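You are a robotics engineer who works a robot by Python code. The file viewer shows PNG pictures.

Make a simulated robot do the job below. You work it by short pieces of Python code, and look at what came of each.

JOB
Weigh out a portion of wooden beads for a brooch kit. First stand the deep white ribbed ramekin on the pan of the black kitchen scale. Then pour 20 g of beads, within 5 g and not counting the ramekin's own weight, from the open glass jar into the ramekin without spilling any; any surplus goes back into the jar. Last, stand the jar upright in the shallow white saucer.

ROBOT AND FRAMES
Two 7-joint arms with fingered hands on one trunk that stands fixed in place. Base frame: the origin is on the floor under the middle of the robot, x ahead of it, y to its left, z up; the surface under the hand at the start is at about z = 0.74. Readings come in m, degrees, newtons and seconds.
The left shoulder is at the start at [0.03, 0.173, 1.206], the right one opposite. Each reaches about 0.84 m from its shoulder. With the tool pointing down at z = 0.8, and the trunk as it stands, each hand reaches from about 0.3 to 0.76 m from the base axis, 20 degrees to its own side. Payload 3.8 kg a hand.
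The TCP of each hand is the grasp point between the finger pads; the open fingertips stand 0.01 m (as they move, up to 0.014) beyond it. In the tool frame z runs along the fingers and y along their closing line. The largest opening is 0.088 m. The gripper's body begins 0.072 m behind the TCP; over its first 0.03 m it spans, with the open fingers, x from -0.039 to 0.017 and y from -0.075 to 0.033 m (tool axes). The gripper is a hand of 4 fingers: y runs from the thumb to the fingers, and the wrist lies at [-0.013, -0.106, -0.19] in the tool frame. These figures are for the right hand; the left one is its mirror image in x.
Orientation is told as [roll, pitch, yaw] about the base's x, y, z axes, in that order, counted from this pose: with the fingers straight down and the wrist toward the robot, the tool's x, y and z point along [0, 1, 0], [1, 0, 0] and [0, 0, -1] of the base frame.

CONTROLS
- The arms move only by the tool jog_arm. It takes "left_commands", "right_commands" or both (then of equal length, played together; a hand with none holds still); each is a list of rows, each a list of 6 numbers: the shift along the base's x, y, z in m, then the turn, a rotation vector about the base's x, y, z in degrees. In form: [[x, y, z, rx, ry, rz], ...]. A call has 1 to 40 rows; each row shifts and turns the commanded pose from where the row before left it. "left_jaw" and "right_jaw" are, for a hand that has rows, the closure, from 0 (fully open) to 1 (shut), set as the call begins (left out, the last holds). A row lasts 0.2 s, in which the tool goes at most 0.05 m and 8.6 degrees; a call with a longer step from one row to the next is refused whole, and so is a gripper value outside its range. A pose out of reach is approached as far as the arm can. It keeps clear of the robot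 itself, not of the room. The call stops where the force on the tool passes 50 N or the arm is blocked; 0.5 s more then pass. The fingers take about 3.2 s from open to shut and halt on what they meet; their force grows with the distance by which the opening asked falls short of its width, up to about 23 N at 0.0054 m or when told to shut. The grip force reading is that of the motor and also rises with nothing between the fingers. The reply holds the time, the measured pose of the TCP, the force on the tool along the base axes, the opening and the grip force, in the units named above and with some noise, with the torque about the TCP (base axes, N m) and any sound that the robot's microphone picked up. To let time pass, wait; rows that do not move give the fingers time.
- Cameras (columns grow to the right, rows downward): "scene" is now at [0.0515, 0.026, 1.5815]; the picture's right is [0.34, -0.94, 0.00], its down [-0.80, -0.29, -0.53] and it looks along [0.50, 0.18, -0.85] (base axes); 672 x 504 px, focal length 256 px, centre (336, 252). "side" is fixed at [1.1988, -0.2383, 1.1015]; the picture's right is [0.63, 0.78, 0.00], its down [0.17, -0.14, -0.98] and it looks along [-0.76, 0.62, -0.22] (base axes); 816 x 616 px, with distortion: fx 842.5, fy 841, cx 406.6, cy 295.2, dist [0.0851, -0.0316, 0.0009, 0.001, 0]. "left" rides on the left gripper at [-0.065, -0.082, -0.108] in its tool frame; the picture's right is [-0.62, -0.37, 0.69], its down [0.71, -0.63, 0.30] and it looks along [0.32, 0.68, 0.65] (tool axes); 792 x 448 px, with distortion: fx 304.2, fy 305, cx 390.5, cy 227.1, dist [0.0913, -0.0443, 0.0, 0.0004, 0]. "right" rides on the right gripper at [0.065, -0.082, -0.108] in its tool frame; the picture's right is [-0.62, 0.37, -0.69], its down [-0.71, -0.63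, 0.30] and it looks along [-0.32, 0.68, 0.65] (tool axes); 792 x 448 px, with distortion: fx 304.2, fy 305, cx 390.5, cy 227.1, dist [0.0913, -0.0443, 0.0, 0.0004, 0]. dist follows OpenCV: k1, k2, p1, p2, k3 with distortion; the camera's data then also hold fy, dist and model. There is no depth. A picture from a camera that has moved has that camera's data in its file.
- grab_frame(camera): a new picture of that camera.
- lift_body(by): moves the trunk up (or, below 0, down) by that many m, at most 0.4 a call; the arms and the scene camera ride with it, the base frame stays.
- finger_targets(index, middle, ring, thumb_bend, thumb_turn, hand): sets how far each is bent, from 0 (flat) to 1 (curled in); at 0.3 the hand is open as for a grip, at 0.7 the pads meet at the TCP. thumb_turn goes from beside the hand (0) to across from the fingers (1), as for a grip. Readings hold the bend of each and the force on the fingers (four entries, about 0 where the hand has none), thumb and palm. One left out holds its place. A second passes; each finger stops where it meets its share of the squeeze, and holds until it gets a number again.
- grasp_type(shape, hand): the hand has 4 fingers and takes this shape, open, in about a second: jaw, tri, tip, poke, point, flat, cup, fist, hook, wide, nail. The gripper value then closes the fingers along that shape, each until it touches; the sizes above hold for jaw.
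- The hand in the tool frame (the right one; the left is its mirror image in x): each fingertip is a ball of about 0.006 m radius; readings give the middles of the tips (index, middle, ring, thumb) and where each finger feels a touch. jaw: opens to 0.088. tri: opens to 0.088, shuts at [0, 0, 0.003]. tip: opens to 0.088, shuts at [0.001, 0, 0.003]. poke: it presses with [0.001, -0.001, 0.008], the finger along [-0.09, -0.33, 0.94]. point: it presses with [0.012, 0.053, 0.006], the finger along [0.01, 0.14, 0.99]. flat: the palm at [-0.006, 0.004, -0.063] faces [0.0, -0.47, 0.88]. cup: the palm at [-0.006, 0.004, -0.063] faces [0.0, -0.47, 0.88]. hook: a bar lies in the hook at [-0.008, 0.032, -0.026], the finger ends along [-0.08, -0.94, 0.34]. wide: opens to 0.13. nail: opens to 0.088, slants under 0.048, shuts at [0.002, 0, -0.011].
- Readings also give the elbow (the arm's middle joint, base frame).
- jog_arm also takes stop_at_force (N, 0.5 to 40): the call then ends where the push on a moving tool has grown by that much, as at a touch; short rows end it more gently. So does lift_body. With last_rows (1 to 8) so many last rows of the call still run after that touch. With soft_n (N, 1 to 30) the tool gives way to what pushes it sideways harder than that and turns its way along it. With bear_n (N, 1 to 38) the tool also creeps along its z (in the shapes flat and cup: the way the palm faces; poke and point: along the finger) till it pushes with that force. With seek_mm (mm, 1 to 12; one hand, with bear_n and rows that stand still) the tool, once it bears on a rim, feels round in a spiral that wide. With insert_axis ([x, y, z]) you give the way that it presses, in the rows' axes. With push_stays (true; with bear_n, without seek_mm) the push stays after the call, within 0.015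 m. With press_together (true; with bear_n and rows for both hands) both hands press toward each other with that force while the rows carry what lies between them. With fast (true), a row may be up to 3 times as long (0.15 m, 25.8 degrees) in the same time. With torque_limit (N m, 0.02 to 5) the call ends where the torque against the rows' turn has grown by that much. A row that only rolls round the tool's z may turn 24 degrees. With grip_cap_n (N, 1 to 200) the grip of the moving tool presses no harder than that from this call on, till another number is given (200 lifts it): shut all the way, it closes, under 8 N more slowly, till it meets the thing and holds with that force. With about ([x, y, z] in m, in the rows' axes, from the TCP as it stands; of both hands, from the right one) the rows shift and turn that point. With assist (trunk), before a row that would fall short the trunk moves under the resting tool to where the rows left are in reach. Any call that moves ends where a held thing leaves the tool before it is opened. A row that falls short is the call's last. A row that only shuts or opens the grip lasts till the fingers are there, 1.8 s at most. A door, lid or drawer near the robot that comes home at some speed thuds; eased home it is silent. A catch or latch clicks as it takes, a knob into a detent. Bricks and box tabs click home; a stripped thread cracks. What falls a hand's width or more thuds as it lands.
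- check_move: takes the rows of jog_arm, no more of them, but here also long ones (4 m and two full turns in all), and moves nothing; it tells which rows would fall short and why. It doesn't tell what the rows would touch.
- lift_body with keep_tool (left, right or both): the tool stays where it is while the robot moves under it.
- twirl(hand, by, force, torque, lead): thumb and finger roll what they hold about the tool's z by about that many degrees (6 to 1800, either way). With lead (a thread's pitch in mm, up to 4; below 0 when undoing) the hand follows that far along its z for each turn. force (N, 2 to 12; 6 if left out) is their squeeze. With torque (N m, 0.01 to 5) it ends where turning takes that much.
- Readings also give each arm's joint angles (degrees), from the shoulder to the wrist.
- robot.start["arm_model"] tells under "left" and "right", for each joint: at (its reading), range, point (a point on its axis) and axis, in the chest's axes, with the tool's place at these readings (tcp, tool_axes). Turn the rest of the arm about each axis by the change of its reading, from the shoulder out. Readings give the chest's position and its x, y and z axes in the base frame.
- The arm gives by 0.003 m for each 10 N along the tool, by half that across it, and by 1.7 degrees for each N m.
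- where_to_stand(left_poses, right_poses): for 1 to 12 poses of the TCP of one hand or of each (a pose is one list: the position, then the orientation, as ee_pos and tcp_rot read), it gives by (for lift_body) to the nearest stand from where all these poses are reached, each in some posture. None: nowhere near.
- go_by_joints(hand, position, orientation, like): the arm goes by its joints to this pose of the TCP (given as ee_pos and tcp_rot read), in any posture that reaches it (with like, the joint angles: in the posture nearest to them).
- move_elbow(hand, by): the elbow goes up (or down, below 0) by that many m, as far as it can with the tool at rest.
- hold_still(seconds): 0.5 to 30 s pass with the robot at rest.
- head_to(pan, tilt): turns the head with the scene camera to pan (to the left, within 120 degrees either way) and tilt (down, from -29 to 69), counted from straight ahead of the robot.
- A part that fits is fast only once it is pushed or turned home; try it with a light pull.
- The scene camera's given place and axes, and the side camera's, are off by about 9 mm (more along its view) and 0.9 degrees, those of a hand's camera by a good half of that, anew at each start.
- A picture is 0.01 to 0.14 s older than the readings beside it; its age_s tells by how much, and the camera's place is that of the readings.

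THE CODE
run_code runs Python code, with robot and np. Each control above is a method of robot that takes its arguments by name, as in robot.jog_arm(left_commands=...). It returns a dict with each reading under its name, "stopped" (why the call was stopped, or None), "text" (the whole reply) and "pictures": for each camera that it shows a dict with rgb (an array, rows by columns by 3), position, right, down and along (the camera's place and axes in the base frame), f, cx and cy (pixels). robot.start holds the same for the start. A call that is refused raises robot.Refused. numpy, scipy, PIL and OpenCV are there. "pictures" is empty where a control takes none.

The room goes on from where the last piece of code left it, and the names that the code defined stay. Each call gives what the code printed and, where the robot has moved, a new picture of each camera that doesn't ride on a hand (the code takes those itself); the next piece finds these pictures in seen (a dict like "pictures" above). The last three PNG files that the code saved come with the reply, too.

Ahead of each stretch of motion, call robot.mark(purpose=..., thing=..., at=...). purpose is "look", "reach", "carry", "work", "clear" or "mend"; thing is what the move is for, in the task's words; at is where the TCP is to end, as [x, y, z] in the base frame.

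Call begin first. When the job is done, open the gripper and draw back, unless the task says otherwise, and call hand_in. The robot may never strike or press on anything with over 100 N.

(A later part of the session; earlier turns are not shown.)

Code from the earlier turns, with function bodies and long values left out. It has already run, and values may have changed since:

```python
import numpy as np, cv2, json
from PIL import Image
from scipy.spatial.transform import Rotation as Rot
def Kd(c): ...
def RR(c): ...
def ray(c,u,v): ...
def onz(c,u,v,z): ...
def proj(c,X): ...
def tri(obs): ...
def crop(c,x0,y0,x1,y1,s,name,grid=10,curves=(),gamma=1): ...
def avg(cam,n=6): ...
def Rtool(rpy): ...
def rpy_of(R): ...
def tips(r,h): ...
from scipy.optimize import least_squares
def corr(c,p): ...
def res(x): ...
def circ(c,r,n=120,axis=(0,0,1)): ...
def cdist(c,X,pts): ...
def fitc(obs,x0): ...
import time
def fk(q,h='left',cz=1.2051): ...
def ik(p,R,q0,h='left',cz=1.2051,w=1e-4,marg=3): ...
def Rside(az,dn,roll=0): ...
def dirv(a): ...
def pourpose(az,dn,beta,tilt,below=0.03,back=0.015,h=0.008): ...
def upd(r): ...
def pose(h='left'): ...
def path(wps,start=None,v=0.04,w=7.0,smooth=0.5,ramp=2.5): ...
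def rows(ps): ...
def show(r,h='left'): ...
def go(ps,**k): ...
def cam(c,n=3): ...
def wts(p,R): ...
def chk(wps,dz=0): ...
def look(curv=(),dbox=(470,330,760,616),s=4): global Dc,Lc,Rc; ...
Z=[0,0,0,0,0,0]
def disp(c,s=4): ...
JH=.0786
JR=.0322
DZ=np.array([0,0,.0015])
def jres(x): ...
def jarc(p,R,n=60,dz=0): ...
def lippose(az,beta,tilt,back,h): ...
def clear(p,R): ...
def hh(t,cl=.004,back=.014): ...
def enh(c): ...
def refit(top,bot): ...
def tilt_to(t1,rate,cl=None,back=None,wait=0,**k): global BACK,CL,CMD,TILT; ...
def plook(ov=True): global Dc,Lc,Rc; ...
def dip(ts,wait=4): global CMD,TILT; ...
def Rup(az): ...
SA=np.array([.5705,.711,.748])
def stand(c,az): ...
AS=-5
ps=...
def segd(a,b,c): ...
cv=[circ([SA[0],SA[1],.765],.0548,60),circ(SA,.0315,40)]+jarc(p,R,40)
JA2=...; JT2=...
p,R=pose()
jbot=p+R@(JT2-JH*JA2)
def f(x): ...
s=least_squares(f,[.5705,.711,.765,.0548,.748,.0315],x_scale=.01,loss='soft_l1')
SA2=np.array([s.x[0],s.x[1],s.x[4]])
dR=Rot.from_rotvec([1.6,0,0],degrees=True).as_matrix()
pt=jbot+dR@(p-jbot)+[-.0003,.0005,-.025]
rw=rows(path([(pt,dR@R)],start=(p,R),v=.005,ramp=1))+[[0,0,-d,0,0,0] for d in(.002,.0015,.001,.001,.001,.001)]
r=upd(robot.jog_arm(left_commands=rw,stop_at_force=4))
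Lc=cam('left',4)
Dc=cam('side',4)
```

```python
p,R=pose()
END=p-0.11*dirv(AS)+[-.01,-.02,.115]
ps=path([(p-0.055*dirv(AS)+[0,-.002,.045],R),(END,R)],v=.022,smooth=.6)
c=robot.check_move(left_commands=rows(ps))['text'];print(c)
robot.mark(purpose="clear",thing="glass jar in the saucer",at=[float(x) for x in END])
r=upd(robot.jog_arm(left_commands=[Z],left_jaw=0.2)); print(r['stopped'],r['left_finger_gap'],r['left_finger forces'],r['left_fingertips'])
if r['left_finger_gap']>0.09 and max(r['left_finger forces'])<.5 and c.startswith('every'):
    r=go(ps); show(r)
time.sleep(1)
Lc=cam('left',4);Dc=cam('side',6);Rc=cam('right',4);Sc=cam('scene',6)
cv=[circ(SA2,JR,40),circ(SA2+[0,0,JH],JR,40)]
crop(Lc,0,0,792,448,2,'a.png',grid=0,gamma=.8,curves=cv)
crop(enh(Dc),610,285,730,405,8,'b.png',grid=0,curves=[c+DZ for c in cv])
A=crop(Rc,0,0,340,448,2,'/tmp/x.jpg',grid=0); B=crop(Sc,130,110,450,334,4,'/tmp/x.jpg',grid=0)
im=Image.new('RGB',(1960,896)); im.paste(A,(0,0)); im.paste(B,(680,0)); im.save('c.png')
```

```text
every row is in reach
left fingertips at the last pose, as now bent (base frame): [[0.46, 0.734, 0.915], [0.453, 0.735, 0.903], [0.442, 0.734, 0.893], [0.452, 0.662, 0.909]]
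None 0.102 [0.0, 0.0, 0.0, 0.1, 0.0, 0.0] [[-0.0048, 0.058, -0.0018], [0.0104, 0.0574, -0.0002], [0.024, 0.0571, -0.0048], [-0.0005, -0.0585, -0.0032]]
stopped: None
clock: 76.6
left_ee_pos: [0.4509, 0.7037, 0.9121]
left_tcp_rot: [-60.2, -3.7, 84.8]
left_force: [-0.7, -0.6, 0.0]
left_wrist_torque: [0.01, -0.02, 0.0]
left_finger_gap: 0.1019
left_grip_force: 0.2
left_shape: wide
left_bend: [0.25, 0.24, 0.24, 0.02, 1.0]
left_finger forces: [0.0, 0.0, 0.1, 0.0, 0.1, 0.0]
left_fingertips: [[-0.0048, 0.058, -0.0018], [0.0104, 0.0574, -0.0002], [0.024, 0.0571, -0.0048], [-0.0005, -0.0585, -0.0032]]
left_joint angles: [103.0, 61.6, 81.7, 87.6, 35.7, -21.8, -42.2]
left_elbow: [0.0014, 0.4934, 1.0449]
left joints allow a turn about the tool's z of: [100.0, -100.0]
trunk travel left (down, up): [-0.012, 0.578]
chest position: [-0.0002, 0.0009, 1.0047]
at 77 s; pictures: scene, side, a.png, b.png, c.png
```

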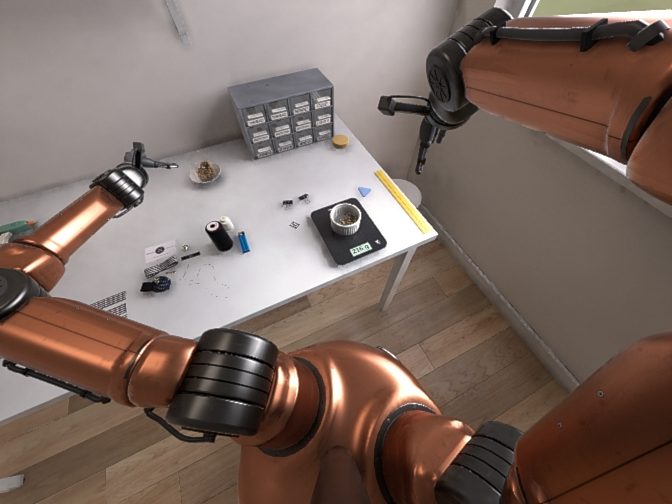

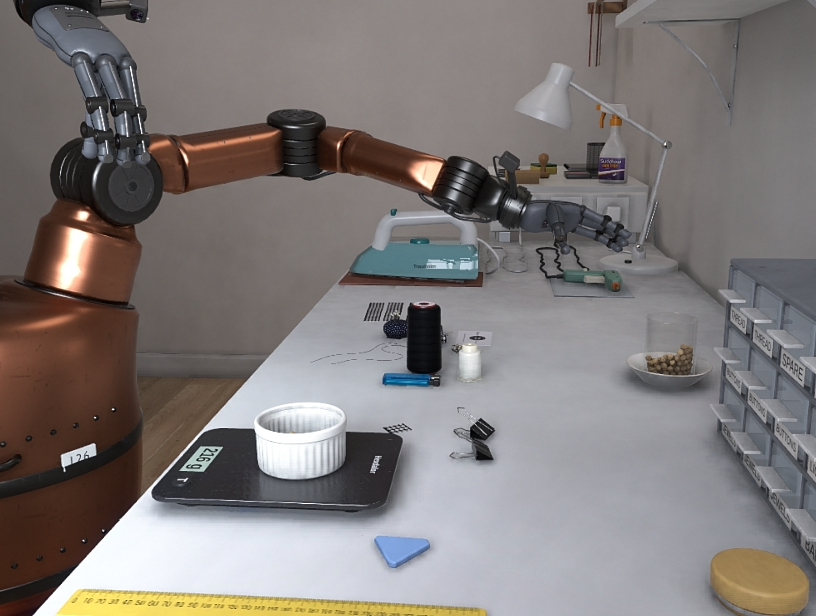

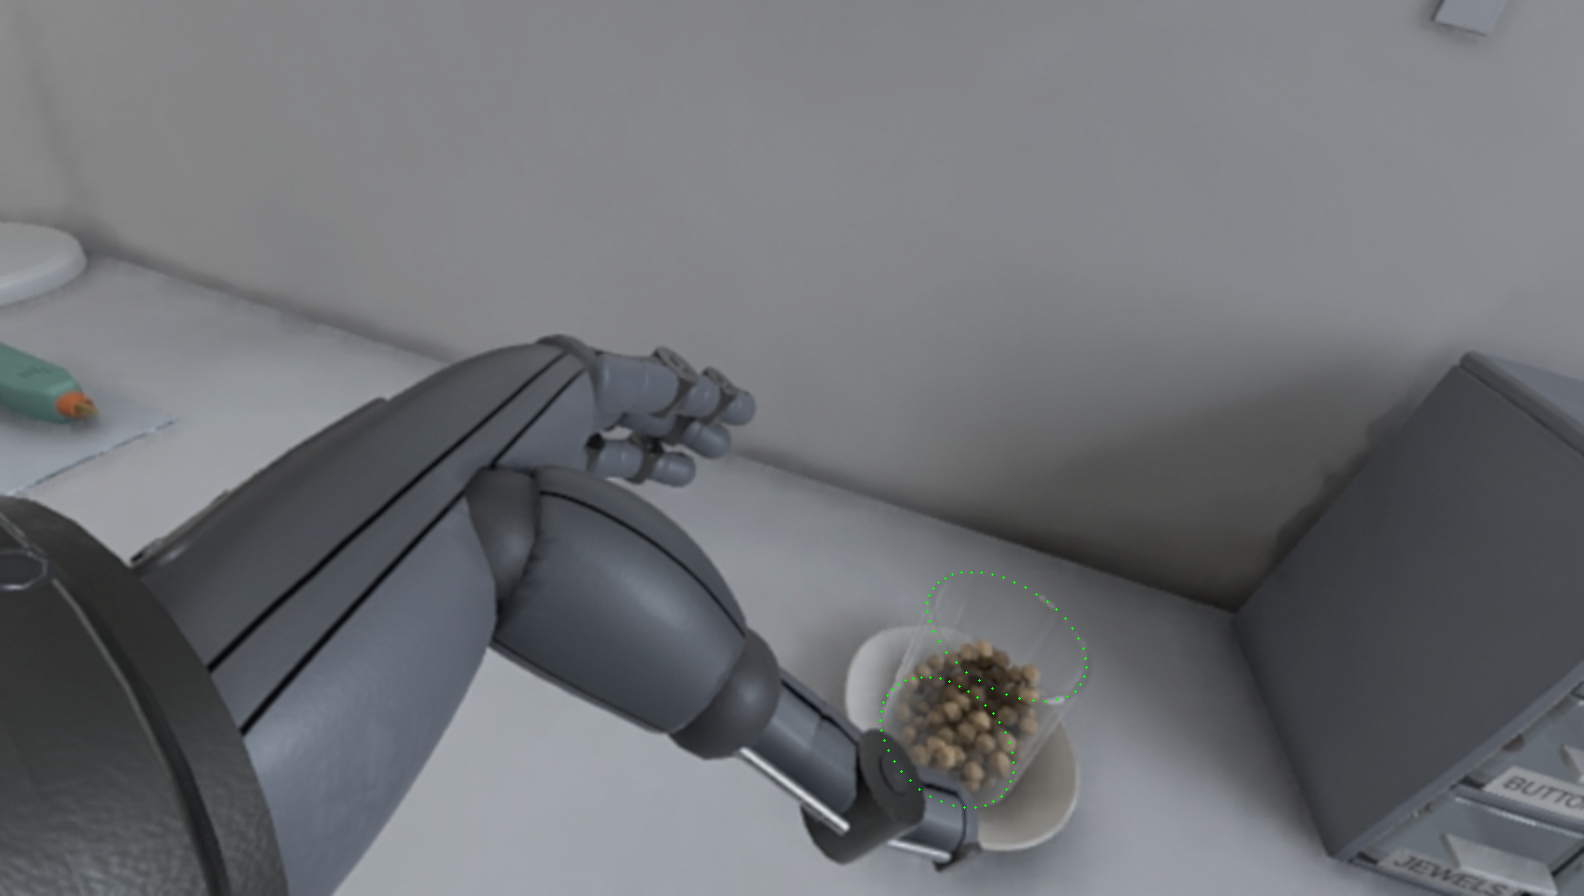

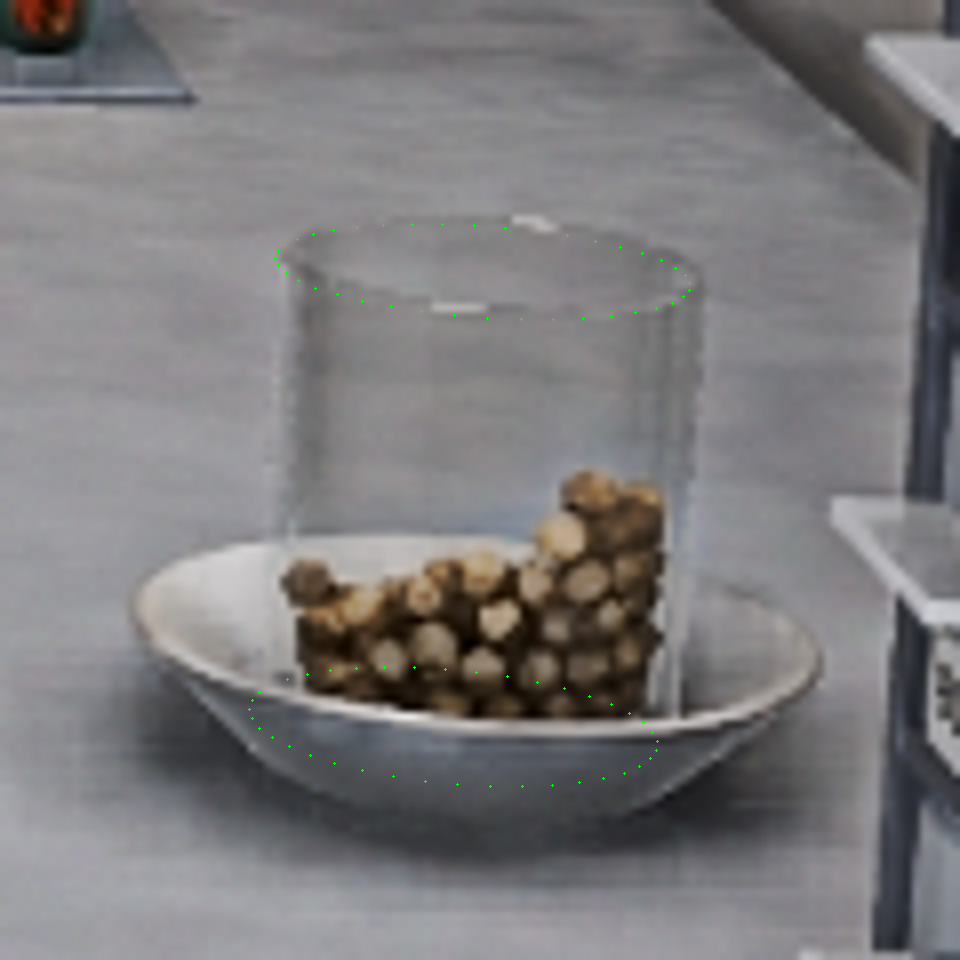

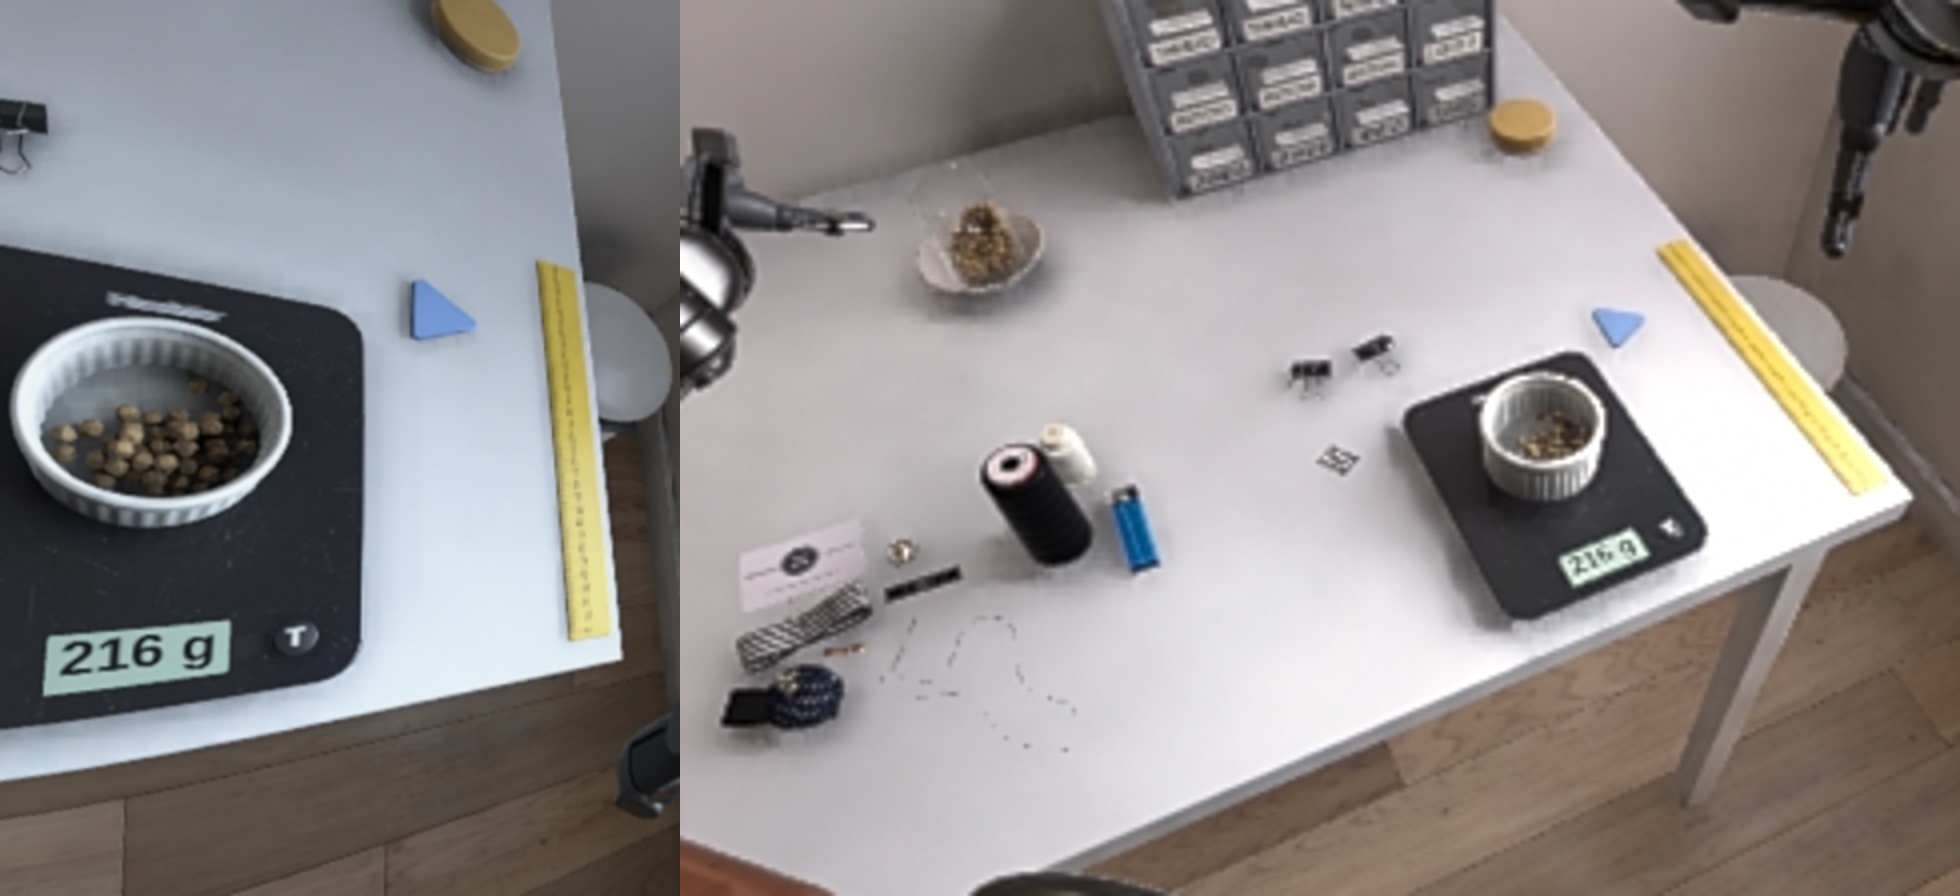

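Request:
hand_in()

```text
Handed in.
```

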